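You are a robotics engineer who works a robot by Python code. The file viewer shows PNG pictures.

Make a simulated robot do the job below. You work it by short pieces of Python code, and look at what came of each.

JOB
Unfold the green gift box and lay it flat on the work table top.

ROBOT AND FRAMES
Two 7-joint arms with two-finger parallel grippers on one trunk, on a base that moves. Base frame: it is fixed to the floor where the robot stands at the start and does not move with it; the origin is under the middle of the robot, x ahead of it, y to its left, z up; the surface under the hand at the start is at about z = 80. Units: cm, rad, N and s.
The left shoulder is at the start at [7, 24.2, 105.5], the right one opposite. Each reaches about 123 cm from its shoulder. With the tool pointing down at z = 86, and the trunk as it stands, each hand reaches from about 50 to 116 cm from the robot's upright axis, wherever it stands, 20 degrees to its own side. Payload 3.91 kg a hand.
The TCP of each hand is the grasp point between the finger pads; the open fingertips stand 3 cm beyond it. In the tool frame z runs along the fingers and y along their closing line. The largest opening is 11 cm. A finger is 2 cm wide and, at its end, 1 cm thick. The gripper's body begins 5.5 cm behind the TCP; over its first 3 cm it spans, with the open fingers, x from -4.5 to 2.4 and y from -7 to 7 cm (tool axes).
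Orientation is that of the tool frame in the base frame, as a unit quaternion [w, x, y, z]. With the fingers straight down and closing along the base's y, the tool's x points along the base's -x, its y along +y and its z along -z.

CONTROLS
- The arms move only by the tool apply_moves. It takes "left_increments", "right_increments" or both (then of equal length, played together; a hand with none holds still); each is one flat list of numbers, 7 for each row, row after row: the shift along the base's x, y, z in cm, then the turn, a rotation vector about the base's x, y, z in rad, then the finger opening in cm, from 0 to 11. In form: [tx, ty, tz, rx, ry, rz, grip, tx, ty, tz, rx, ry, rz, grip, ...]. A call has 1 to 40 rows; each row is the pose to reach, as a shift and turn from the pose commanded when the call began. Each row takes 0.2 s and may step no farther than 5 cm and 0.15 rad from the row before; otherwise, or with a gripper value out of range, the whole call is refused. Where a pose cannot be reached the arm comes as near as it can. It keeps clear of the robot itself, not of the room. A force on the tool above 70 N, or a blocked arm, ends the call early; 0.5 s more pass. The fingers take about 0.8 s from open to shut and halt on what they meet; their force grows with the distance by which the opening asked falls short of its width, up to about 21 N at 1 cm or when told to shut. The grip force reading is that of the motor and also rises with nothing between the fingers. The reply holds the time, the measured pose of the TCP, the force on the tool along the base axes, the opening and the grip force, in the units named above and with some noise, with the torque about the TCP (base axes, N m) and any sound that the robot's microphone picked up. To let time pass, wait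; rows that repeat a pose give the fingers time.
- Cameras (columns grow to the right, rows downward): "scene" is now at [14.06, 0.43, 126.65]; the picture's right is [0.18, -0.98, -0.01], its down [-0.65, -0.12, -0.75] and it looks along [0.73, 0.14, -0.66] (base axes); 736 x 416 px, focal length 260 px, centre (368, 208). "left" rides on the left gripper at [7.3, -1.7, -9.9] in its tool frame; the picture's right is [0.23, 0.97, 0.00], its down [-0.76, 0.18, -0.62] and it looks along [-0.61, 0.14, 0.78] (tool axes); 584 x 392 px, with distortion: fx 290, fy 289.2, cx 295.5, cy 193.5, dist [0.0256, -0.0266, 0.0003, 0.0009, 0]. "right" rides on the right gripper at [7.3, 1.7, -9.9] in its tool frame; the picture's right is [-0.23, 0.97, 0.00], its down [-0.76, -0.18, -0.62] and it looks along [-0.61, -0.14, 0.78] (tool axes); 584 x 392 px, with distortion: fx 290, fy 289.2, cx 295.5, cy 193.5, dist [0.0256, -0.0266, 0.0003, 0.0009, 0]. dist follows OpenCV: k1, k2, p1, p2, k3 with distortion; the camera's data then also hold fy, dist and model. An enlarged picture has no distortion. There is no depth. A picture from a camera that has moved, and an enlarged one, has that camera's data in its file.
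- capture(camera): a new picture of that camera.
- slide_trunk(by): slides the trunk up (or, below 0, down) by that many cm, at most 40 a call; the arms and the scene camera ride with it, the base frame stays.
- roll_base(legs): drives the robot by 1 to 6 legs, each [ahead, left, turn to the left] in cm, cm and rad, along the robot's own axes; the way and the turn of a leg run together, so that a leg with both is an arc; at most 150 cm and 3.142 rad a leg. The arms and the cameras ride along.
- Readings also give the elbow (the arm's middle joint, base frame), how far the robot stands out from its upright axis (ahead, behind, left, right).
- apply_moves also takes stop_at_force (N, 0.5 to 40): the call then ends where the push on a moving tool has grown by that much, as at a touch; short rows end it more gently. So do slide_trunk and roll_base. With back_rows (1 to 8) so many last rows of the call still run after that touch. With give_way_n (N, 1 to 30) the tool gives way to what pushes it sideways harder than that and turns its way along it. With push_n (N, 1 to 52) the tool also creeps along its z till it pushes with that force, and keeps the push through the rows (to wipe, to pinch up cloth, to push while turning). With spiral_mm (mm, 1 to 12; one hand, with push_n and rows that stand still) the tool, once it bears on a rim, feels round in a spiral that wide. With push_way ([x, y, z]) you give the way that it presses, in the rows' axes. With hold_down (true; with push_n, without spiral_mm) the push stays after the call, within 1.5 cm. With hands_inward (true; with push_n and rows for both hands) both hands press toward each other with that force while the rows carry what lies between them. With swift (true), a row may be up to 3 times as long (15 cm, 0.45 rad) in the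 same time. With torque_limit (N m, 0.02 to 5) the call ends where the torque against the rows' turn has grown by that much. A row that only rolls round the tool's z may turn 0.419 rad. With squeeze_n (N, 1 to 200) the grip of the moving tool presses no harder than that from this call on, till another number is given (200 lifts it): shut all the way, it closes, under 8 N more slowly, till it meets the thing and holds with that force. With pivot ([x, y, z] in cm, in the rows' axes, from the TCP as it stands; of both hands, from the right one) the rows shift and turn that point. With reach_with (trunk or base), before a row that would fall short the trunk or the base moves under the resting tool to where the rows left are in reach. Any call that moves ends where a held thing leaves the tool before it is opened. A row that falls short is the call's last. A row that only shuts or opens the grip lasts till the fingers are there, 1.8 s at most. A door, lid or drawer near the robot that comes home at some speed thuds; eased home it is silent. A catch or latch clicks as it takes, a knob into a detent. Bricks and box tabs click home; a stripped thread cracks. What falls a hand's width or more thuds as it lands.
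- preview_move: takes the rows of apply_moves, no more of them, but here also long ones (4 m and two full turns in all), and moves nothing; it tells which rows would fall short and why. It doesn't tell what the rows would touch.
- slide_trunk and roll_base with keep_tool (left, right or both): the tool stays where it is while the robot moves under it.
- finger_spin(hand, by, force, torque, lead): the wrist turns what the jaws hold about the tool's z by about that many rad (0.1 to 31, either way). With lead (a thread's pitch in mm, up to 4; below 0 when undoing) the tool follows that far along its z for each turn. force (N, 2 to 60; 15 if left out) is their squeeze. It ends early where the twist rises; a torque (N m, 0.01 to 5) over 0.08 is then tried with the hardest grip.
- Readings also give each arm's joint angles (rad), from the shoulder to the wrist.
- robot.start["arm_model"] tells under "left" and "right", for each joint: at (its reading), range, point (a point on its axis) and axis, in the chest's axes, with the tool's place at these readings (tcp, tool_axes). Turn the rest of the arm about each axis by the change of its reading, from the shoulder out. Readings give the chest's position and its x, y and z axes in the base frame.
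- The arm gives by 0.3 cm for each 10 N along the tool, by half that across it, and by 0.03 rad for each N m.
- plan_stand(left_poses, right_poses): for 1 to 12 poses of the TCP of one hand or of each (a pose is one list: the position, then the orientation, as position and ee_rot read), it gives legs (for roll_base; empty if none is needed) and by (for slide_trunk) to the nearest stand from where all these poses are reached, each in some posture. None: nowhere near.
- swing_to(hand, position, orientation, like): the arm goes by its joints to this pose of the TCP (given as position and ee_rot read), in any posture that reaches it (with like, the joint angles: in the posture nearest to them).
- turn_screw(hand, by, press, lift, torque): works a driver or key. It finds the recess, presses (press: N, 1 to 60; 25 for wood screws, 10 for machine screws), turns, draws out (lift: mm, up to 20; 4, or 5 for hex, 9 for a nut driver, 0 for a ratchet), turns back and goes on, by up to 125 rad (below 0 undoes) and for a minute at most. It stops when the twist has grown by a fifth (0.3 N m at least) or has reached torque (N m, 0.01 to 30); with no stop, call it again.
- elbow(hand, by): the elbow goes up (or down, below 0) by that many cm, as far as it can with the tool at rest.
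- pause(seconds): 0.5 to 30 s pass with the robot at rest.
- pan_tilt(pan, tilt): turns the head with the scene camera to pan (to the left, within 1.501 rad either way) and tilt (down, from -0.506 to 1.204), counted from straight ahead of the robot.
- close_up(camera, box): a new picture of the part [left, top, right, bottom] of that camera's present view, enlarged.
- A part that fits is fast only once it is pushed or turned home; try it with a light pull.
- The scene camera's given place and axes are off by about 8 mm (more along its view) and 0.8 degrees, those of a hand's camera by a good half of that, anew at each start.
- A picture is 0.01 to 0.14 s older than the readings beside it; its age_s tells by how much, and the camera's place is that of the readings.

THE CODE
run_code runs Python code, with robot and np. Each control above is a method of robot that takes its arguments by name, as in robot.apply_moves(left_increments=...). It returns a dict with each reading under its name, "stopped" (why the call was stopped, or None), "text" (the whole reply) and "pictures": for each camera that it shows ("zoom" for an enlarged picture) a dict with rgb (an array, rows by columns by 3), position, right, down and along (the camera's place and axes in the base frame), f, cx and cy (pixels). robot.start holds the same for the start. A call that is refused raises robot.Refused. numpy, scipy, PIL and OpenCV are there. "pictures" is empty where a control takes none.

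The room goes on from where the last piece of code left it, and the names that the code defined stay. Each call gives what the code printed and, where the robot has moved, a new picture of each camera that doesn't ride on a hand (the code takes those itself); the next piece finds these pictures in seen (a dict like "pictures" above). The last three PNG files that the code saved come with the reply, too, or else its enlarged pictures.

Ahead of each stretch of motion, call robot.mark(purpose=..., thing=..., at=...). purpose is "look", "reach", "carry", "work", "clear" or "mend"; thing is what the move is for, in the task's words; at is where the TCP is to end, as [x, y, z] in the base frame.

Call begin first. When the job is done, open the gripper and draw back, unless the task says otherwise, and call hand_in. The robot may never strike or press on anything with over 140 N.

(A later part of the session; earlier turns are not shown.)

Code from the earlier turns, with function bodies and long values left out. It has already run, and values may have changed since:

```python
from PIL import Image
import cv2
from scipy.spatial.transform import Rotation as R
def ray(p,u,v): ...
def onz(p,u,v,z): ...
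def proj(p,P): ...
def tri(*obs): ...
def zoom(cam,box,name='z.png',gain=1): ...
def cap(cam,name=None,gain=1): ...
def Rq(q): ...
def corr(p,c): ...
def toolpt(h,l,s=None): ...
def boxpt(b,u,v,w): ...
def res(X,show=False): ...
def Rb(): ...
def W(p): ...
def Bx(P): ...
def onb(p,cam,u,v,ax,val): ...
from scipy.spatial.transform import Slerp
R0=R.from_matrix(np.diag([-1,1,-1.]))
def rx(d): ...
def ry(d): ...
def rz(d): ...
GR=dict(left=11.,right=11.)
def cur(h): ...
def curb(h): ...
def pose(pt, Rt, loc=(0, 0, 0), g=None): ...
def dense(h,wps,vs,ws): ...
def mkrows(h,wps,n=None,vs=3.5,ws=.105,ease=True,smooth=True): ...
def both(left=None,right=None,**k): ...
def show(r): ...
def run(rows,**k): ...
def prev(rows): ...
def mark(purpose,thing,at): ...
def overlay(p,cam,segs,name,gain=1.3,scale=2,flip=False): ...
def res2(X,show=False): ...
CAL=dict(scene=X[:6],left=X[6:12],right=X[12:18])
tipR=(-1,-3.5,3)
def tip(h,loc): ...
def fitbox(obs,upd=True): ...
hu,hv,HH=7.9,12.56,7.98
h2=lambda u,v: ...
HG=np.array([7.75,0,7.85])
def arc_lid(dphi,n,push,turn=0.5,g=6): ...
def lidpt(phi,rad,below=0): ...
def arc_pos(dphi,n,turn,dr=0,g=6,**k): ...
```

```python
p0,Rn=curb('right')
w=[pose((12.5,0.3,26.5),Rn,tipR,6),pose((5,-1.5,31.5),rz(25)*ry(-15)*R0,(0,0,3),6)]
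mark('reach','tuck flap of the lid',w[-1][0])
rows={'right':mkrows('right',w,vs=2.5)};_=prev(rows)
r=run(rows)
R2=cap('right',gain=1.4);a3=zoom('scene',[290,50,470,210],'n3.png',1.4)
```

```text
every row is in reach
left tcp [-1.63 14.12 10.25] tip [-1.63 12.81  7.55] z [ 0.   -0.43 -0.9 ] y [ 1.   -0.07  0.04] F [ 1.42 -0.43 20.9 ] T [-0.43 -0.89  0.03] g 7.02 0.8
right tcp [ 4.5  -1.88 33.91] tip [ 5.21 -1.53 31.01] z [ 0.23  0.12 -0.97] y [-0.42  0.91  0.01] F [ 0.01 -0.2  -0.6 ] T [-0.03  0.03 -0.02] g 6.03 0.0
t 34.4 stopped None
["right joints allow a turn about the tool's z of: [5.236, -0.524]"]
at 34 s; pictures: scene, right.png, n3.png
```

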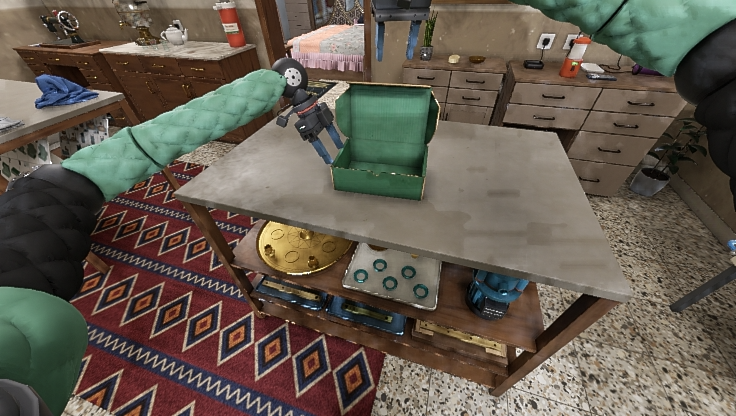

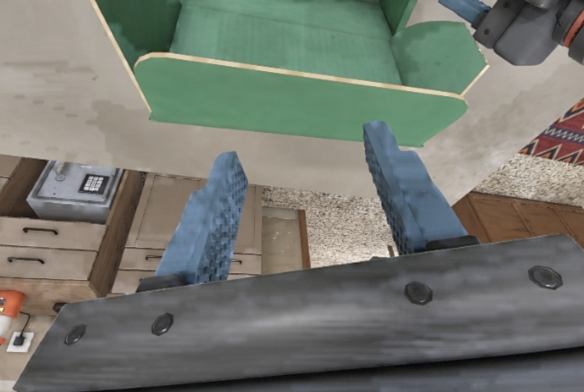

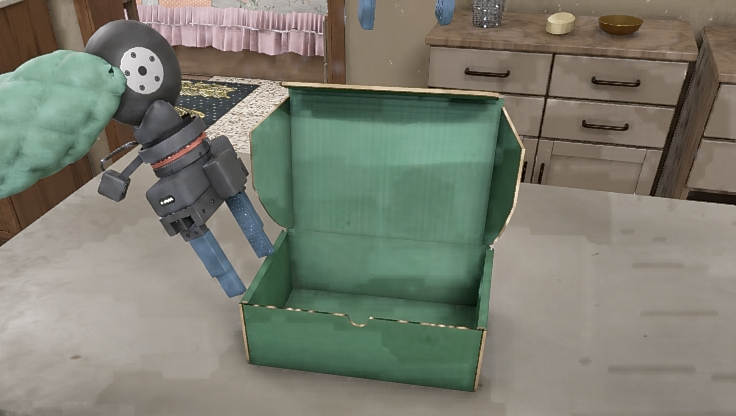

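```python
L2=cap('left',gain=1.5)
fitbox([(a3,'scene',(-hu,hv,HH),(240,302)),(a3,'scene',(-hu,-hv,HH),(489,329)),(a3,'scene',(-hu,-hv,0),(477,391)),(a3,'scene',(-hu,hv,0),(247,363)),(a3,'scene',(hu,-hv,HH),(495,248)),(L2,'left',(-hu,hv,HH),(175,145)),(L2,'left',(hu,hv,0),(454,76))])
def trib(*obs):
    P,e=tri(*[(corr(p,CAL[c]),u,v) for p,c,u,v in obs]);return Bx(P),np.array(e)
print('lid corner R',onb(R2,'right',150,120,1,-11.2),'L',onb(R2,'right',423,145,1,11.2))
print('tuck R',onb(R2,'right',134,68,1,-10.45),'L',onb(R2,'right',468,108,1,10.45))
print('flapL corner',trib((R2,'right',488,66),(a3,'scene',251,132)))
print('flapL root',trib((R2,'right',440,134),(a3,'scene',289,97)))
print('flapR corner',onb(a3,'scene',525,150,2,22.))
c1=zoom('right',[70,0,250,130],'n1.png',1.5);c2=zoom('right',[350,0,530,160],'n2.png',1.5);c3=zoom('scene',[325,70,455,160],'n3.png',1.5)
```

```text
box [77.28  9.97] -0.0364 res [-0.72  0.4  -0.91  0.84 -0.07  1.24 -0.09  0.49  0.31  1.04  0.46  1.36
  0.01 -1.12]
lid corner R [ 11.05 -11.2   23.03] L [10.51 11.2  23.18]
tuck R [  5.38 -10.45  25.39] L [ 4.96 10.45 25.46]
flapL corner (array([ 4.04, 13.7 , 20.89]), array([0., 0.]))
flapL root (array([ 8.8 , 11.22, 23.29]), array([0.48, 0.48]))
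flapR corner [  1.05 -13.65  22.  ]
at 34 s; pictures: n1.png, n2.png, n3.png
```

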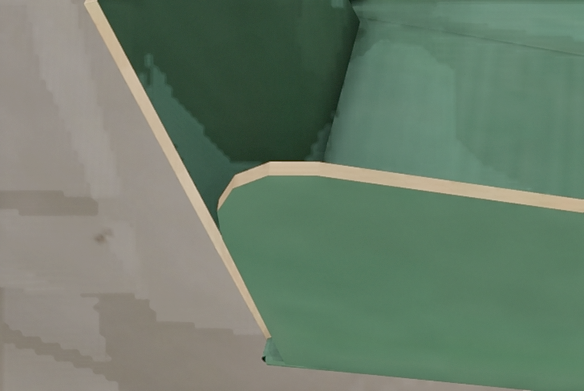

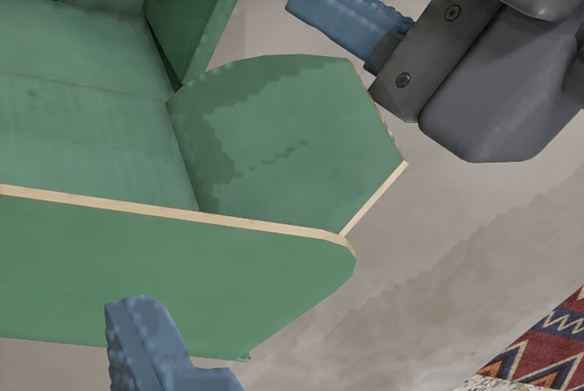

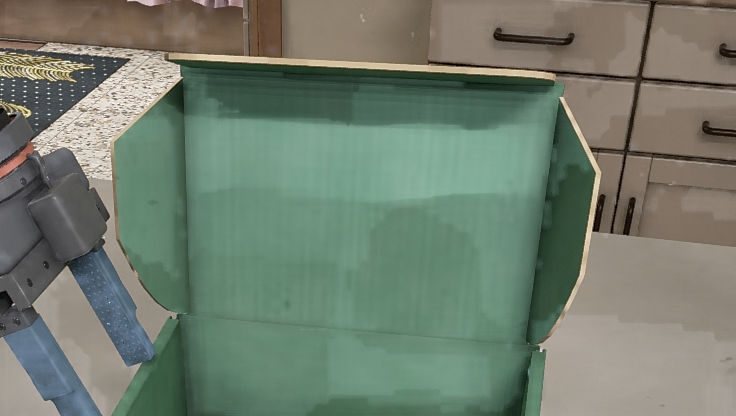

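```python
def nrm(a): a=np.array(a,float);return a/np.linalg.norm(a)
def frame(z,y):
    z=nrm(z);y=np.array(y,float);y=nrm(y-(y@z)*z);return R.from_matrix(np.c_[np.cross(y,z),y,z])
def rot(ax,d): return R.from_rotvec(nrm(ax)*np.radians(d))
print(trib((c1,'right',270,168),(c3,'scene',530,74)),trib((c2,'right',310,232),(c3,'scene',185,58)))
print(trib((c2,'right',406,161),(c3,'scene',112,143)),trib((c2,'right',349,58),(c3,'scene',117,238)))
print(trib((c1,'right',263,360),(c3,'scene',564,86)))
TC=np.array([10.75,0,23.1])
def tuckpose(el,sg,diag,g,out=0,C=TC,vv=-3,lev=6.0):
    a=np.radians(el);t=np.array([-np.cos(a),0,np.sin(a)]);n=np.array([np.sin(a),0,np.cos(a)])
    back=np.cos(np.radians(diag))*t+np.sin(np.radians(diag))*np.array([0,-1,0])
    return pose(C+[0,vv,0]+lev*t+out*back,frame(-back,sg*n),(0,0,0),g)
def longrows(h,wps):
    p0,r0=cur(h);g=GR[h];o=[]
    for p,r,gg in wps:
        g=g if gg is None else gg
        o.append(np.r_[p-p0,(r*r0.inv()).as_rotvec(),g])
    return np.array(o)
for sg in (1,-1):
  for diag in (0,30,50):
    w=[tuckpose(22,sg,diag,4,out=7)]+[tuckpose(e,sg,diag,4) for e in (22,45,70,95,122)]
    print(sg,diag,np.degrees((w[0][1]*cur('right')[1].inv()).magnitude()),end=' ');_=prev({'right':longrows('right',w)})
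```

```text
(array([ 4.32, -9.35, 25.64]), array([0.05, 0.05])) (array([ 4.31,  8.91, 25.39]), array([0.33, 0.33]))
(array([ 3.98, 13.76, 20.84]), array([0.04, 0.04])) (array([ 3.21, 13.72, 15.44]), array([0.11, 0.11]))
(array([ 10.94, -11.21,  23.1 ]), array([0.02, 0.02]))
1 0 118.44579648992914 every row is in reach
1 30 106.29846056116963 every row is in reach
1 50 101.01536443431824 every row is in reach
-1 0 86.73118453024091 right hand would fall short: row 4, 5, 6 (row 4: joint 7 at its end (1 is at the shoulder); short by 2.7 cm and 0.471 rad; another posture of the arm reaches the last pose; with reach_with the robot looks for a place from which the rows are in reach)
-1 30 99.19168461279212 right hand would fall short: row 4, 5, 6 (row 4: joint 3, 7 at its end (1 is at the shoulder); short by 2.4 cm and 0.419 rad; another posture of the arm reaches the last pose; with reach_with the robot looks for a place from which the rows are in reach)
-1 50 110.4112553415257 every row is in reach
at 34 s; pictures: scene
```

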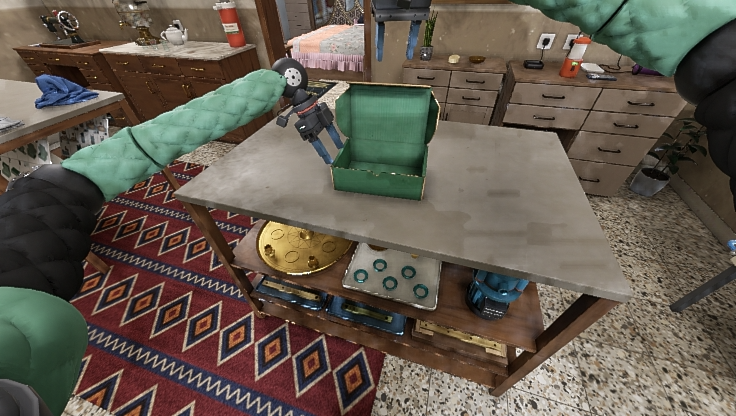

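```python
from scipy.spatial import cKDTree
ANG=dict(front=90,back=90,lid=-11,tuck=80,flapL=68,flapR=68,eFL=90,eFR=90,eBL=90,eBR=90,oL=90,oR=90,rL=90,rR=90,iL=90,iR=90)
DIM=dict(bu=7.7,bv=12.4,h=7.75,wv=12.05,lid=15.55,lv=11.15,tuck=6.9,flap=7.0,ear=7.3,rim=0.7,inn=7.6)
def child(o,d,n,a):
    a=np.radians(a);return o,np.cos(a)*d+np.sin(a)*n,-np.sin(a)*d+np.cos(a)*n
def panels(A=None,D=None):
    A={**ANG,**(A or {})};D={**DIM,**(D or {})};P={}
    eu,ev,ew=np.eye(3);z0=np.array([0,0,.13])
    def add(name,o,d,n,e,poly): P[name]=dict(o=o,d=d,n=n,e=e,poly=np.array(poly,float),pts=np.array([o+a*d+b*e for a,b in poly]))
    def rect(L,a,b): return [(0,a),(L,a),(L,b),(0,b)]
    add('base',z0-D['bu']*eu,eu,ew,ev,rect(2*D['bu'],-D['bv'],D['bv']))
    for nm,s,k in (('front',-1,'F'),('back',1,'B')):
        o,d,n=child(z0+s*D['bu']*eu,s*eu,ew,A[nm]);add(nm,o,d,n,ev,rect(D['h'],-D['wv'],D['wv']))
        for sv,kk in ((1,'L'),(-1,'R')):
            o2,d2,n2=child(o+sv*D['wv']*ev,sv*ev,n,A['e'+k+kk]);add('e'+k+kk,o2,d2,n2,d,rect(D['ear'],.3,D['h']-.3))
        if nm=='back':
            o2,d2,n2=child(o+D['h']*d,d,n,A['lid']);add('lid',o2,d2,n2,ev,rect(D['lid'],-D['lv'],D['lv']))
            o3,d3,n3=child(o2+D['lid']*d2,d2,n2,A['tuck']);T=D['tuck'];add('tuck',o3,d3,n3,ev,[(0,-10.45),(T-1.3,-10.45),(T,-9.1),(T,9.1),(T-1.3,10.45),(0,10.45)])
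            for sv,kk in ((1,'L'),(-1,'R')):
                o3,d3,n3=child(o2+sv*D['lv']*ev,sv*ev,n2,A['flap'+kk]);F=D['flap'];add('flap'+kk,o3,d3,n3,d2,[(0,.4),(3.5,2),(F,6.5),(F,12.1),(0,14.9)])
    for sv,kk in ((1,'L'),(-1,'R')):
        o,d,n=child(z0+sv*D['bv']*ev,sv*ev,ew,A['o'+kk]);add('o'+kk,o,d,n,eu,rect(D['h'],-7.9,7.9))
        o,d,n=child(o+D['h']*d,d,n,A['r'+kk]);add('r'+kk,o,d,n,eu,rect(D['rim'],-7.5,7.5))
        o,d,n=child(o+D['rim']*d,d,n,A['i'+kk]);add('i'+kk,o,d,n,eu,rect(D['inn'],-7.3,7.3))
    return P
from matplotlib.path import Path as MP
def cloud(P):
    out={}
    for k,p in P.items():
        lo,hi=p['poly'].min(0),p['poly'].max(0)
        g=np.stack(np.meshgrid(np.linspace(lo[0],hi[0],int((hi[0]-lo[0])/.35)+2),np.linspace(lo[1],hi[1],int((hi[1]-lo[1])/.35)+2)),-1).reshape(-1,2)
        c=p['poly'].mean(0);g=g[MP(c+(p['poly']-c)*1.002).contains_points(g)]
        out[k]=p['o']+g[:,:1]*p['d']+g[:,1:]*p['e']
    return out
def gboxes(h,g):
    b=[]
    for s in (1,-1):
        b.append(('finger',(-1,1),sorted((s*g/2,s*(g/2+1.05))),(0.3,3)))
        b.append(('finger2',(-1.1,1.1),sorted((s*g/2,s*(g/2+1.7))),(-5.5,.5)))
    b.append(('body',(-4.5,2.4),(-7,7),(-12,-5.5)));b.append(('wrist',(-5,5),(-5,5),(-23,-12)))
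    cy=-1.7 if h=='left' else 1.7
    b.append(('cam',(5.3,10),(cy-2.2,cy+2.2),(-13.5,-8.8)))
    return b
def clear(h,p,Rt,g,C,skip=()):
    best=(99,)
    for k,pts in C.items():
        if k in skip: continue
        q=Rt.inv().apply(pts-p)
        for nm,a,b,c in gboxes(h,g):
            lo=np.array([a[0],b[0],c[0]]);hi=np.array([a[1],b[1],c[1]])
            d=np.linalg.norm(np.maximum(np.maximum(lo-q,q-hi),0),axis=1).min()
            if d<best[0]: best=(round(float(d),2),k,nm)
    return best
def lowest(h,p,Rt,g):
    return min((round(float((p+Rt.apply([x,y,z]))[2]),2),nm) for nm,a,b,c in gboxes(h,g) for x in a for y in b for z in c)
def check(rows,A=None,skip=()):
    C=cloud(panels(A))
    for h,rr in rows.items():
        p0,r0=cur(h);o=[];lo=[]
        for r in rr:
            p=Bx(p0+r[:3]);Rt=Rb().inv()*R.from_rotvec(r[3:6])*r0
            o.append(clear(h,p,Rt,r[6],C,skip));lo.append(lowest(h,p,Rt,r[6]))
        print(h,len(rr),'rows; clearance',[x[0] for x in o],min(o),'lowest',min(lo))
def ovm(p,cam,name,A=None,gain=1.4,scale=2):
    q=corr(p,CAL[cam]);im=(255*(p['rgb']/255.)**(1/gain)).astype(np.uint8)
    im=cv2.resize(im,None,fx=scale,fy=scale,interpolation=cv2.INTER_CUBIC)
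    for k,pn in panels(A).items():
        pts=pn['pts']
        for i in range(len(pts)):
            a,b=pts[i],pts[(i+1)%len(pts)]
            for t in np.linspace(0,1,int(np.linalg.norm(b-a)/.5)+2):
                Pw=W(a+t*(b-a))
                if (Pw-q['position'])@q['along']<3: continue
                uv=(proj(q,Pw)+.5)*scale-.5
                if np.abs(uv).max()<5000: cv2.circle(im,tuple(int(round(x)) for x in uv),1,(255,0,0),-1)
    Image.fromarray(im).save(name)
ovm(a3,'scene','o1.png');ovm(R2,'right','o2.png')
pre=tuckpose(21,1,40,3.5,out=6.5);gr=tuckpose(21,1,40,3.5)
p0,r0=cur('right')
mid=(W([-1.5,-6.5,30.5]),Slerp([0,1],R.concatenate([r0,pre[1]]))(.6),4.5)
rows={'right':mkrows('right',[mid,pre,gr])};check(rows);_=prev(rows)
```

```text
Traceback (most recent call last):
  File "code32", line 26, in <module>
    from matplotlib.path import Path as MP
ModuleNotFoundError: No module named 'matplotlib'
at 34 s; pictures: none, as the robot has not moved
```

```python
def cloud(P):
    out={}
    for k,p in P.items():
        lo,hi=p['poly'].min(0),p['poly'].max(0)
        g=np.stack(np.meshgrid(np.linspace(lo[0],hi[0],int((hi[0]-lo[0])/.35)+2),np.linspace(lo[1],hi[1],int((hi[1]-lo[1])/.35)+2)),-1).reshape(-1,2)
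        pl=p['poly'].astype(np.float32);g=g[[cv2.pointPolygonTest(pl,(float(a),float(b)),True)>-.02 for a,b in g]]
        out[k]=p['o']+g[:,:1]*p['d']+g[:,1:]*p['e']
    return out
def gboxes(h,g):
    b=[]
    for s in (1,-1):
        b.append(('finger',(-1,1),sorted((s*g/2,s*(g/2+1.05))),(0.3,3)))
        b.append(('finger2',(-1.1,1.1),sorted((s*g/2,s*(g/2+1.7))),(-5.5,.5)))
    b.append(('body',(-4.5,2.4),(-7,7),(-12,-5.5)));b.append(('wrist',(-5,5),(-5,5),(-23,-12)))
    cy=-1.7 if h=='left' else 1.7
    b.append(('cam',(5.3,10),(cy-2.2,cy+2.2),(-13.5,-8.8)))
    return b
def clear(h,p,Rt,g,C,skip=()):
    best=(99,)
    for k,pts in C.items():
        if k in skip: continue
        q=Rt.inv().apply(pts-p)
        for nm,a,b,c in gboxes(h,g):
            lo=np.array([a[0],b[0],c[0]]);hi=np.array([a[1],b[1],c[1]])
            d=np.linalg.norm(np.maximum(np.maximum(lo-q,q-hi),0),axis=1).min()
            if d<best[0]: best=(round(float(d),2),k,nm)
    return best
def lowest(h,p,Rt,g):
    return min((round(float((p+Rt.apply([x,y,z]))[2]),2),nm) for nm,a,b,c in gboxes(h,g) for x in a for y in b for z in c)
def check(rows,A=None,skip=()):
    C=cloud(panels(A))
    for h,rr in rows.items():
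        p0,r0=cur(h);o=[];lo=[]
        for r in rr:
            p=Bx(p0+r[:3]);Rt=Rb().inv()*R.from_rotvec(r[3:6])*r0
            o.append(clear(h,p,Rt,r[6],C,skip));lo.append(lowest(h,p,Rt,r[6]))
        print(h,len(rr),'rows; clearance',[x[0] for x in o],min(o),'lowest',min(lo))
def ovm(p,cam,name,A=None,gain=1.4,scale=2):
    q=corr(p,CAL[cam]);im=(255*(p['rgb']/255.)**(1/gain)).astype(np.uint8)
    im=cv2.resize(im,None,fx=scale,fy=scale,interpolation=cv2.INTER_CUBIC)
    for k,pn in panels(A).items():
        pts=pn['pts']
        for i in range(len(pts)):
            a,b=pts[i],pts[(i+1)%len(pts)]
            for t in np.linspace(0,1,int(np.linalg.norm(b-a)/.5)+2):
                Pw=W(a+t*(b-a))
                if (Pw-q['position'])@q['along']<3: continue
                uv=(proj(q,Pw)+.5)*scale-.5
                if np.abs(uv).max()<5000: cv2.circle(im,tuple(int(round(x)) for x in uv),1,(255,0,0),-1)
    Image.fromarray(im).save(name)
ovm(a3,'scene','o1.png');ovm(R2,'right','o2.png')
pre=tuckpose(21,1,40,3.5,out=6.5);gr=tuckpose(21,1,40,3.5)
p0,r0=cur('right')
mid=(W([-1.5,-6.5,30.5]),Slerp([0,1],R.concatenate([r0,pre[1]]))(.6),4.5)
rows={'right':mkrows('right',[mid,pre,gr])};check(rows);_=prev(rows)
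```

```text
right 23 rows; clearance [4.83, 4.41, 4.12, 3.98, 3.85, 3.68, 3.63, 3.7, 3.84, 3.98, 4.1, 4.15, 4.07, 3.89, 3.65, 3.35, 3.01, 2.66, 2.33, 2.08, 1.61, 1.66, 0.85] (0.85, 'tuck', 'body') lowest (19.19, 'body')
every row is in reach
at 34 s; pictures: scene, o1.png, o2.png
```

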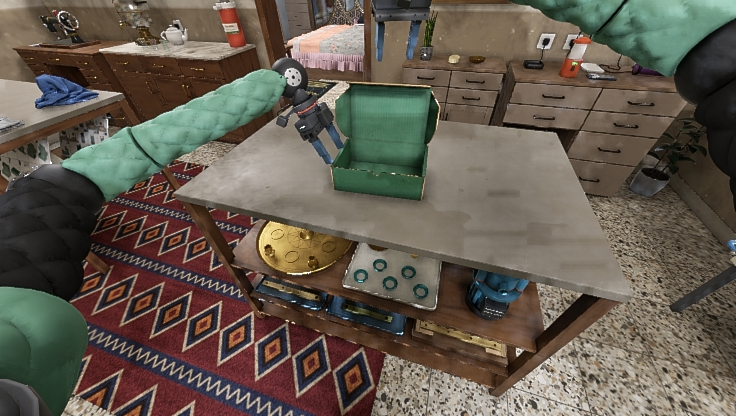

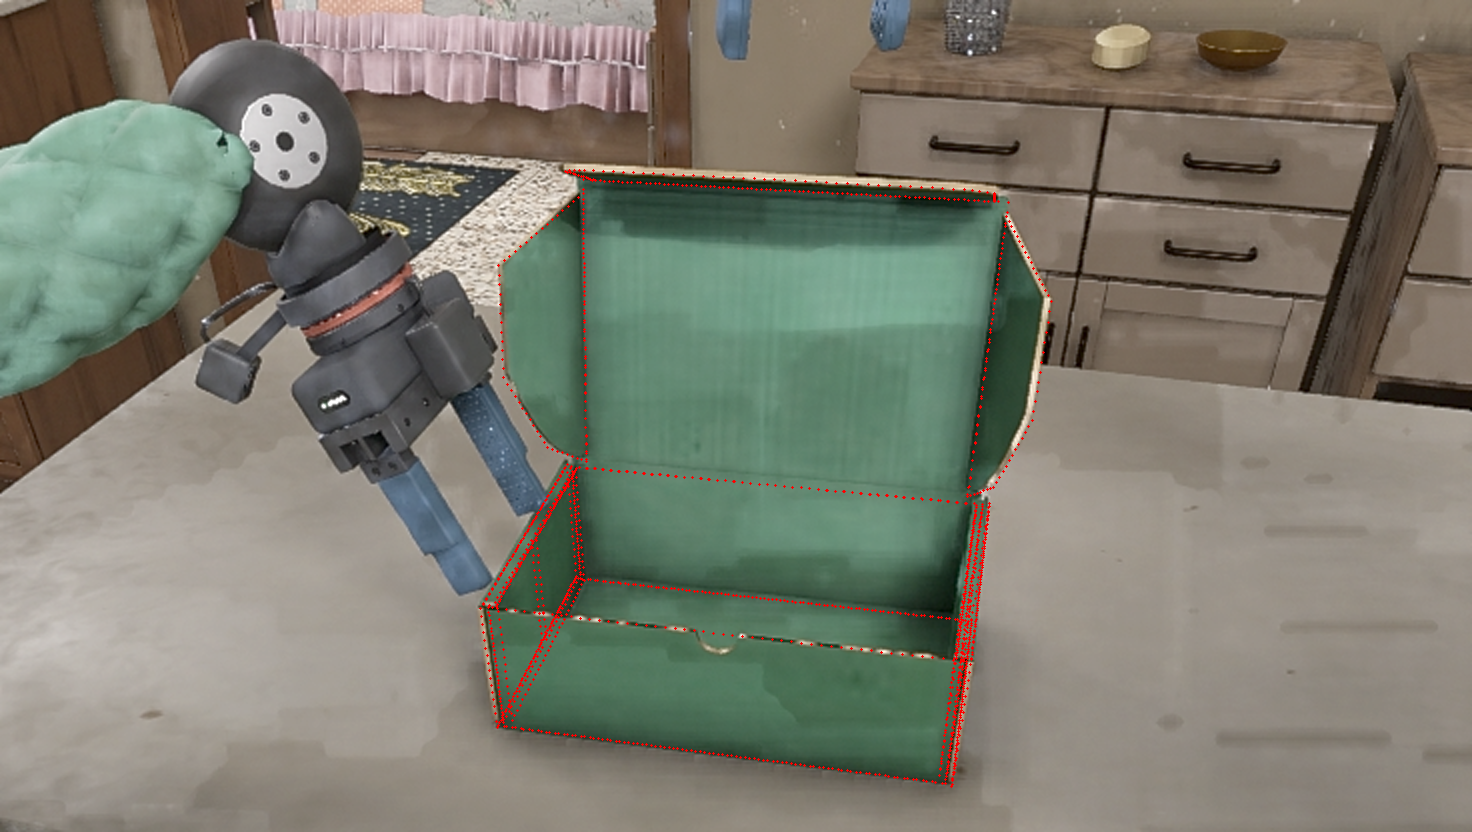

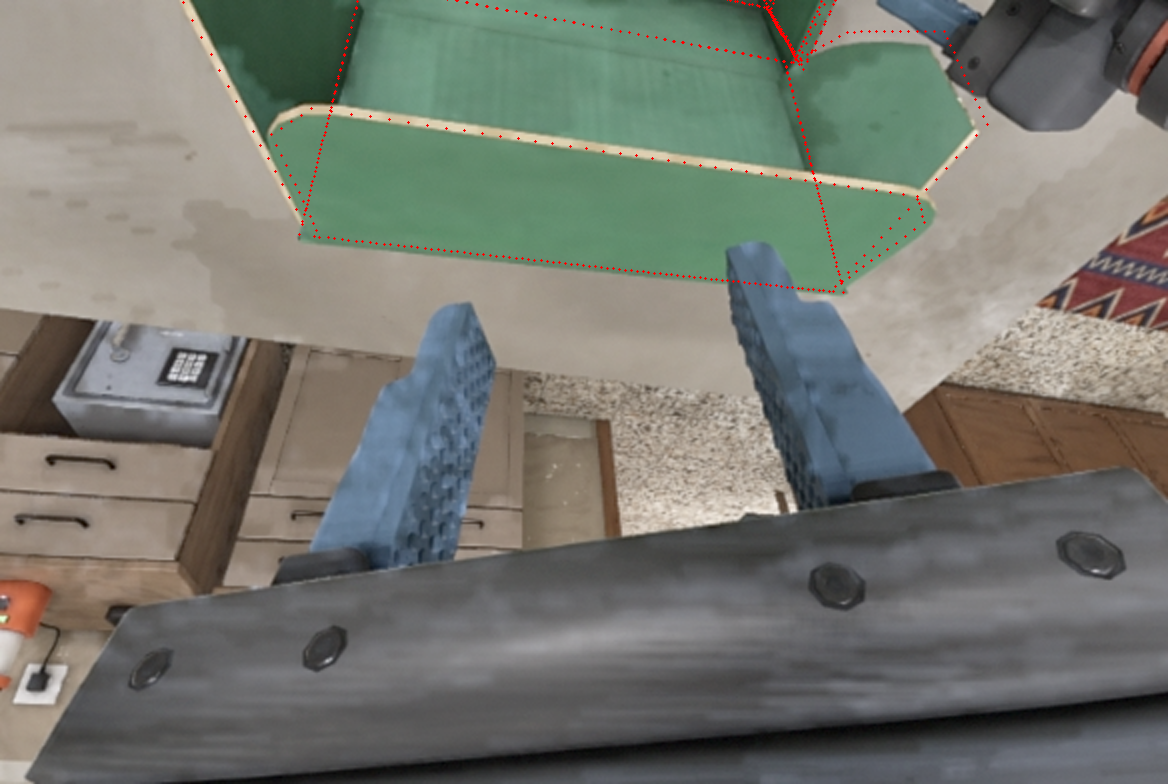

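```python
TC=np.array([10.7,0,23.1])
pre=tuckpose(21,1,30,3.5,out=6,C=TC);gr=tuckpose(21,1,30,3.0,C=TC)
mid=(W([-1.0,-5.5,30.5]),Slerp([0,1],R.concatenate([r0,pre[1]]))(.62),4.5)
rows={'right':mkrows('right',[mid,pre,gr])};check(rows)
mark('reach','tuck flap of the lid',gr[0])
r=run(rows)
R2=cap('right',gain=1.4);ovm(R2,'right','o2.png')
```

```text
right 24 rows; clearance [4.89, 4.51, 4.19, 3.99, 3.88, 3.74, 3.59, 3.49, 3.48, 3.52, 3.58, 3.62, 3.61, 3.52, 3.36, 3.16, 2.93, 2.69, 2.46, 2.26, 2.14, 1.55, 1.46, 1.47] (1.46, 'tuck', 'finger') lowest (19.62, 'body')
left tcp [-1.56 14.41 10.25] tip [-1.57 13.1   7.55] z [-0.   -0.44 -0.9 ] y [ 1.   -0.09  0.04] F [ 1.06 -1.66 21.5 ] T [-0.46 -0.9   0.  ] g 7.03 1.5
right tcp [ 5.02 -2.92 25.19] tip [ 7.44 -1.41 24.25] z [ 0.81  0.5  -0.31] y [ 0.36 -0.    0.93] F [-0.39 -0.31  0.1 ] T [0. 0. 0.] g 3.0 0.1
t 40.0 stopped None
["right joints allow a turn about the tool's z of: [4.189, -3.665]"]
at 40 s; pictures: scene, right.png, o2.png
```

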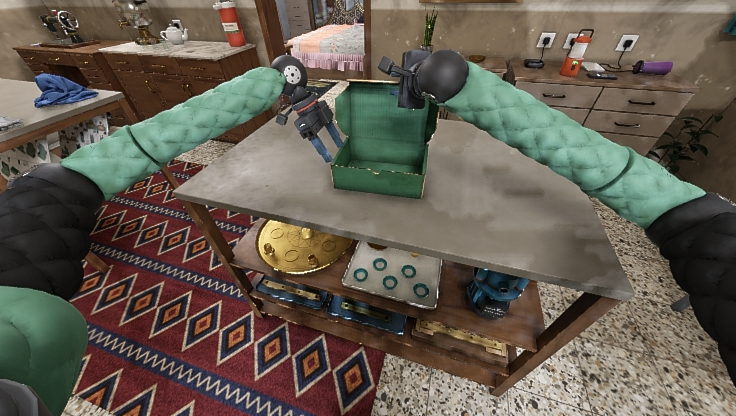

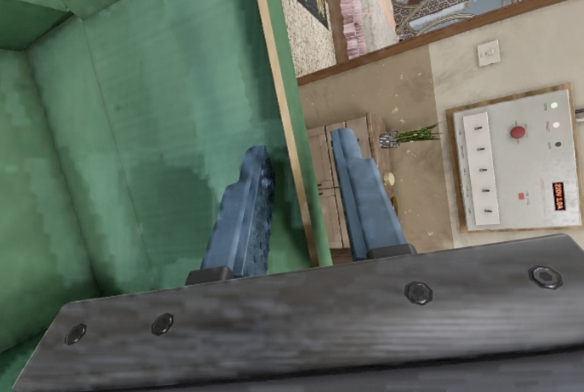

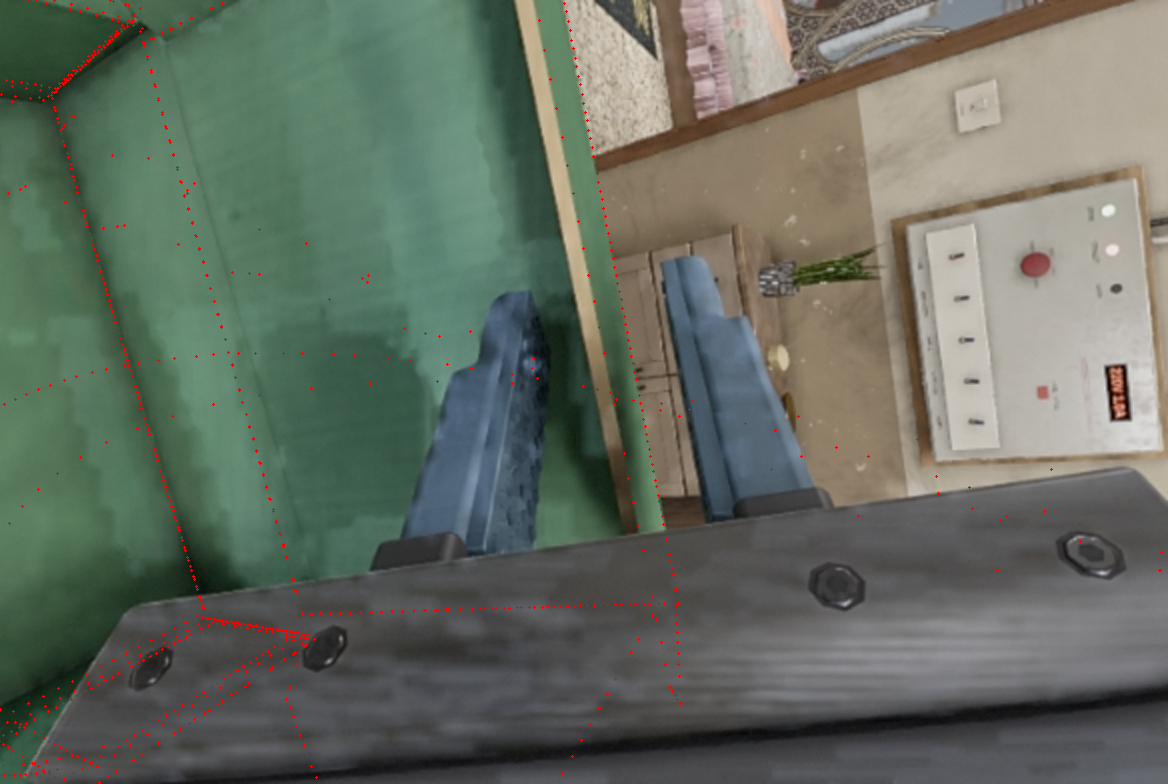

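```python
def swingrows(h,C,ax,deg,g,n=None,shift=(0,0,0),ease=True):
    p0,r0=curb(h);C=np.array(C,float);rad=np.linalg.norm(np.cross(p0-C,nrm(ax)))
    n=n or int(np.ceil(abs(np.radians(deg))*max(1/.11,rad/3.5)*1.15))
    t=np.arange(1,n+1)/n
    if ease: t=0.7*t+0.3*(1-np.cos(np.pi*t))/2
    return np.array([np.r_[Rb().apply(C+rot(ax,deg*s).apply(p0-C)+s*np.array(shift)-p0),Rb().apply(nrm(ax)*np.radians(deg*s)),g] for s in t])
def grip(h,g,**k):
    return run({x:np.array([[0,0,0,0,0,0,g]]) for x in ([h] if isinstance(h,str) else h)},**k)
rows={'right':swingrows('right',TC,[0,1,0],102,0)}
mark('work','straighten the tuck flap of the lid',cur('right')[0]+rows['right'][-1,:3])
r=grip('right',0,squeeze_n=8)
r=run(rows)
R2=cap('right',gain=1.4);a3=zoom('scene',[290,30,490,210],'n3.png',1.4)
```

```text
left tcp [-1.56 14.4  10.25] tip [-1.57 13.09  7.55] z [-0.   -0.44 -0.9 ] y [ 1.   -0.09  0.04] F [ 1.89  0.37 21.3 ] T [-0.45 -0.87  0.06] g 7.03 1.0
right tcp [ 5.04 -3.03 25.17] tip [ 7.47 -1.52 24.24] z [ 0.81  0.5  -0.31] y [ 0.36 -0.    0.93] F [ 0.31 -0.29  2.8 ] T [-0.01 -0.12 -0.07] g 0.27 8.8
t 42.5 stopped None
["right joints allow a turn about the tool's z of: [4.189, -3.665]"]
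left tcp [-1.54 14.4  10.24] tip [-1.55 13.09  7.54] z [-0.   -0.44 -0.9 ] y [ 1.   -0.09  0.04] F [-0.28 -0.61 22.6 ] T [-0.48 -0.87 -0.03] g 7.04 0.5
right tcp [13.88 -2.95 28.23] tip [12.47 -1.45 26.05] z [-0.47  0.5  -0.73] y [ 0.84 -0.   -0.54] F [ 0.97  0.74 -0.1 ] T [-0.17 -0.17 -0.05] g 0.27 8.9
t 47.2 stopped None
["right joints allow a turn about the tool's z of: [4.014, -2.618]"]
at 47 s; pictures: scene, right.png, n3.png
```

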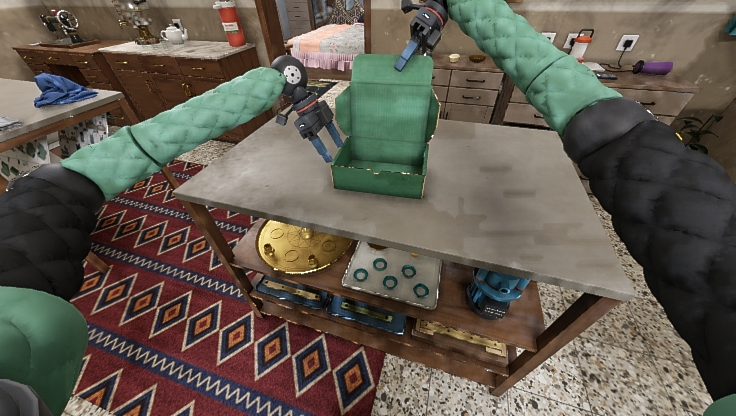

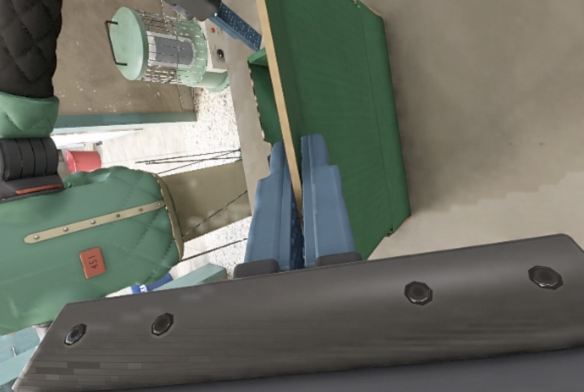

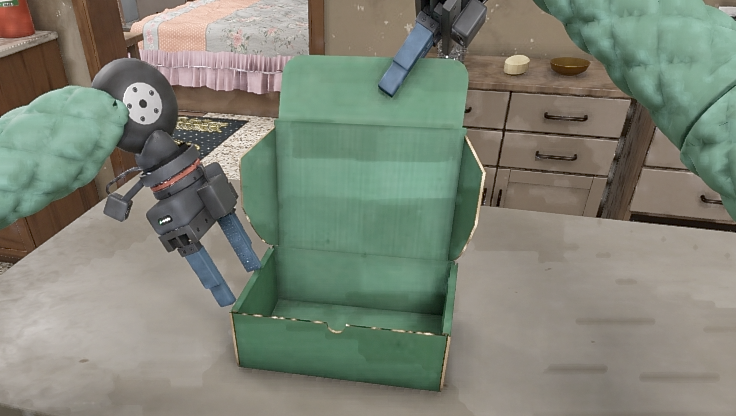

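```python
ovm(a3,'scene','o1.png',A=dict(tuck=-22))
def flappose(k,fold,sg,delta,g,out=0,a=6.1,b=10.8,A=None):
    p=panels({**(A or {}),'flap'+k:fold})['flap'+k];dl=np.radians(delta)
    back=np.cos(dl)*p['d']+np.sin(dl)*p['e']
    x=sg*(np.sin(dl)*p['d']-np.cos(dl)*p['e'])
    return pose(p['o']+a*p['d']+b*p['e']+out*back,frame(-back,np.cross(-back,x)),(0,0,0),g)
for h,k in (('left','L'),('right','R')):
  for sg in (1,-1):
    for dl in (40,60):
        w=[flappose(k,68,sg,dl,4,out=7)]+[flappose(k,f,sg,dl,4) for f in (68,45,22,0,-23)]
        cl=[clear(h,Bx(p),Rb().inv()*r_,1,cloud(panels({'tuck':0,'flap'+k:f})),skip=('flap'+k,)) for (p,r_,g),f in zip(w[1:],(68,45,22,0,-23))]
        print(h,sg,dl,round(np.degrees((w[0][1]*cur(h)[1].inv()).magnitude())),min(cl),end=' ');_=prev({h:longrows(h,w)})
```

```text
left 1 40 75 (3.2, 'lid', 'finger') every row is in reach
left 1 60 74 (3.77, 'lid', 'finger') every row is in reach
left -1 40 117 (3.2, 'lid', 'finger') left hand would fall short: row 3, 4, 5, 6 (row 3: joint 7 at its end (1 is at the shoulder); short by 0.3 cm and 0.052 rad; another posture of the arm reaches the last pose; with reach_with the robot looks for a place from which the rows are in reach)
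left -1 60 111 (3.0, 'tuck', 'cam') left hand would fall short: row 3, 4, 5, 6 (row 3: joint 7 at its end (1 is at the shoulder); short by 0.4 cm and 0.07 rad; another posture of the arm reaches the last pose; with reach_with the robot looks for a place from which the rows are in reach)
right 1 40 143 (3.2, 'lid', 'finger') right hand would fall short: row 4, 5 (row 4: joint 7 at its end (1 is at the shoulder); short by 1.1 cm and 0.209 rad; another posture of the arm reaches the last pose; with reach_with the robot looks for a place from which the rows are in reach)
right 1 60 133 (3.77, 'lid', 'finger') right hand would fall short: row 4, 5 (row 4: joint 7 at its end (1 is at the shoulder); short by 1.2 cm and 0.227 rad; another posture of the arm reaches the last pose; with reach_with the robot looks for a place from which the rows are in reach)
right -1 40 77 (3.2, 'lid', 'finger') every row is in reach
right -1 60 71 (3.0, 'tuck', 'cam') every row is in reach
at 47 s; pictures: scene, o1.png
```

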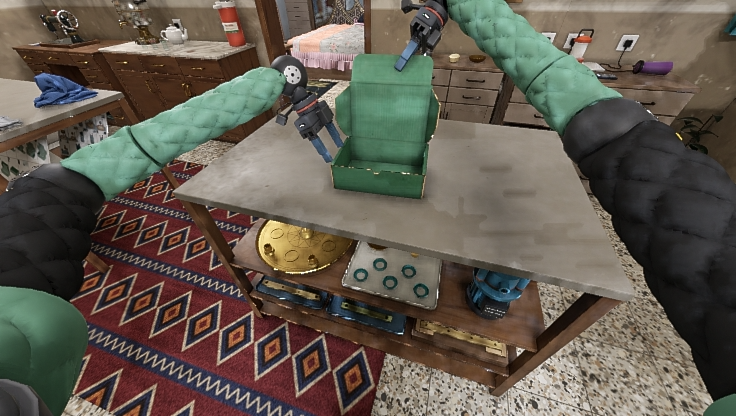

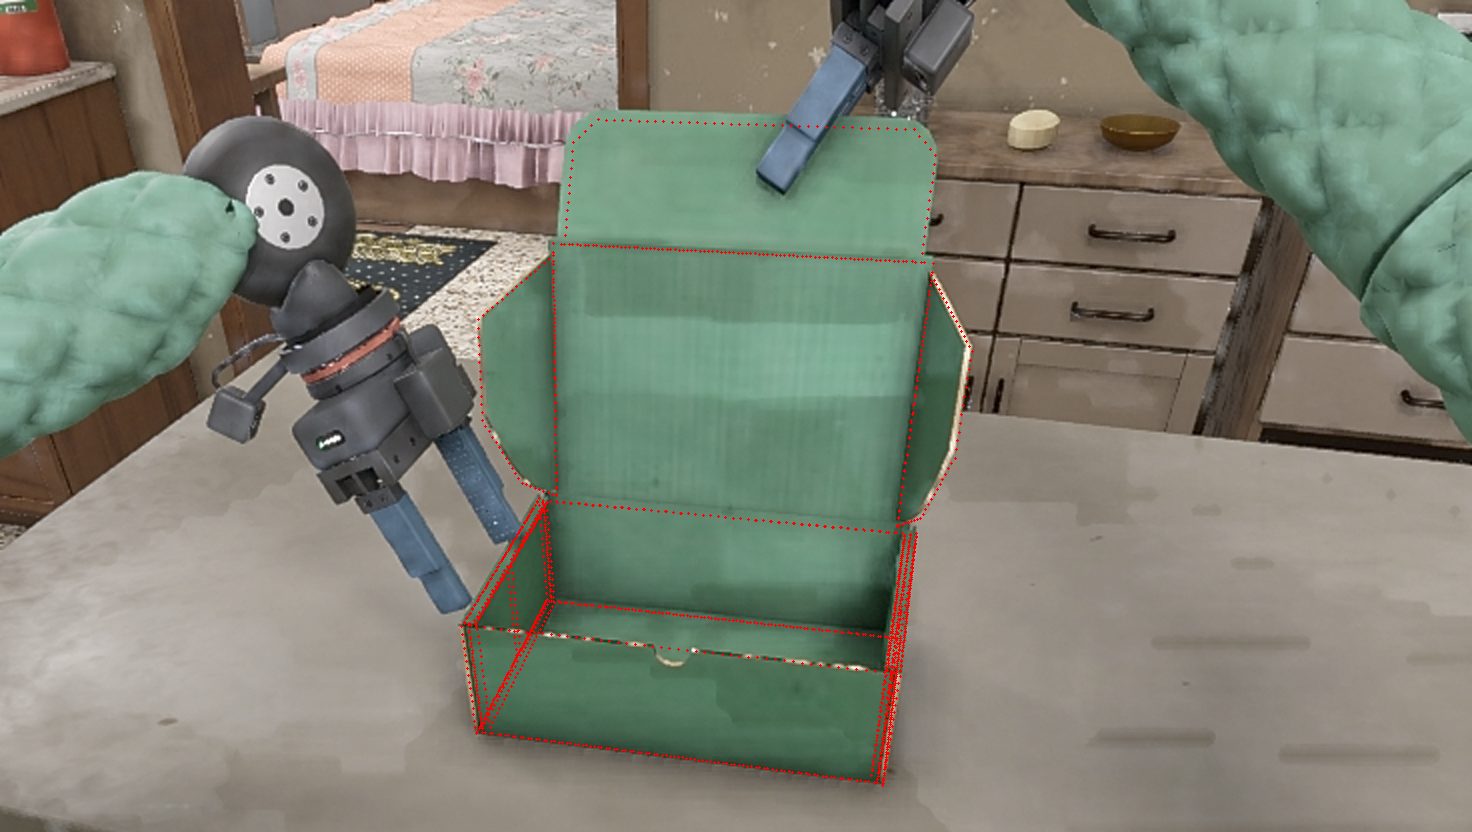

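```python
DIM['tuck']=7.2;ANG['tuck']=-3
def interp(a,b,s): return Slerp([0,1],R.concatenate([a,b]))(s)
preR=flappose('R',68,-1,45,4,out=6);preL=flappose('L',68,1,50,4,out=6)
t1=tuckpose(107,1,30,3.5,C=TC);t2=tuckpose(105,1,30,4.5,out=5.5,C=TC)
mR=(W([6.5,-14,31]),interp(t2[1],preR[1],.55),4)
pl,rl=cur('left')
l1=(pl+Rb().apply([-1.5,2.2,2.5]),rl,7);l2=(W([-3,17.5,20]),interp(rl,preL[1],.5),5.5)
rows=both([l1,l2,preL],[t1,t2,mR,preR]);check(rows);_=prev(rows)
```

```text
left 20 rows; clearance [0.0, 0.6, 1.22, 2.14, 2.64, 2.61, 2.69, 3.03, 3.43, 3.78, 4.08, 4.2, 4.12, 3.91, 3.6, 3.24, 2.93, 2.76, 2.65, 2.57] (0.0, 'flapL', 'body') lowest (8.22, 'finger')
right 20 rows; clearance [0.0, 0.0, 0.59, 1.35, 1.81, 2.11, 2.16, 1.65, 0.82, 0.67, 1.38, 2.71, 3.81, 4.66, 5.19, 4.62, 3.88, 3.28, 2.88, 2.59] (0.0, 'tuck', 'finger') lowest (21.23, 'finger')
every row is in reach
at 47 s; pictures: scene
```

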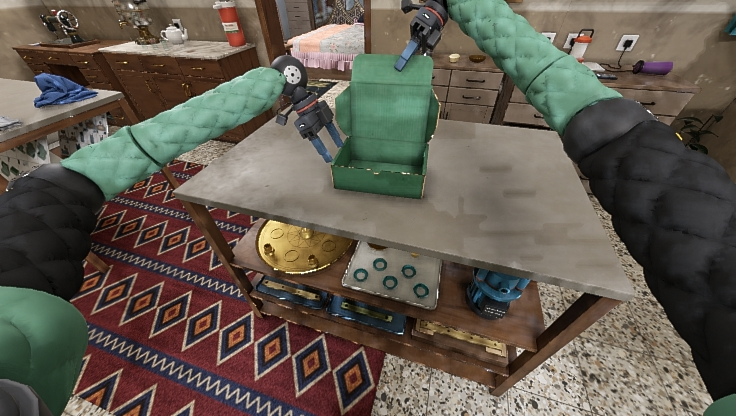

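```python
t2=tuckpose(105,1,30,4.5,out=6.5,C=TC)
mR=(W([7.5,-15,32]),interp(t2[1],preR[1],.5),4)
rows=both([l1,l2,preL],[t1,t2,mR,preR]);check(rows)
mark('reach','side flaps of the lid',preR[0])
r=run(rows)
R2=cap('right',gain=1.4);L2=cap('left',gain=1.4);a3=zoom('scene',[290,30,490,210],'n3.png',1.4)
ovm(L2,'left','o1.png');ovm(R2,'right','o2.png');ovm(a3,'scene','o3.png')
```

```text
left 20 rows; clearance [0.0, 0.6, 1.22, 2.14, 2.64, 2.61, 2.69, 3.03, 3.43, 3.78, 4.08, 4.2, 4.12, 3.91, 3.6, 3.24, 2.93, 2.76, 2.65, 2.57] (0.0, 'flapL', 'body') lowest (8.22, 'finger')
right 20 rows; clearance [0.0, 0.0, 0.63, 1.37, 1.78, 2.42, 2.41, 2.0, 1.84, 2.19, 2.88, 3.8, 4.42, 5.05, 5.67, 4.98, 4.15, 3.41, 2.95, 2.59] (0.0, 'tuck', 'finger') lowest (21.23, 'finger')
left tcp [ 1.5  14.64 23.83] tip [ 2.74 13.85 21.21] z [ 0.41 -0.26 -0.87] y [ 0.37  0.92 -0.1 ] F [ 0.4  -0.09  0.3 ] T [ 0.02 -0.01 -0.03] g 3.98 0.0
right tcp [  1.31 -14.97  24.34] tip [  2.83 -14.15  21.89] z [ 0.51  0.27 -0.82] y [ 0.37 -0.93 -0.08] F [-0.78 -0.53 -1.3 ] T [ 0.01  0.02 -0.03] g 4.09 0.1
t 52.8 stopped None
["left joints allow a turn about the tool's z of: [3.491, -2.443]", "right joints allow a turn about the tool's z of: [2.443, -4.014]"]
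at 53 s; pictures: scene, o1.png, o2.png, o3.png
```

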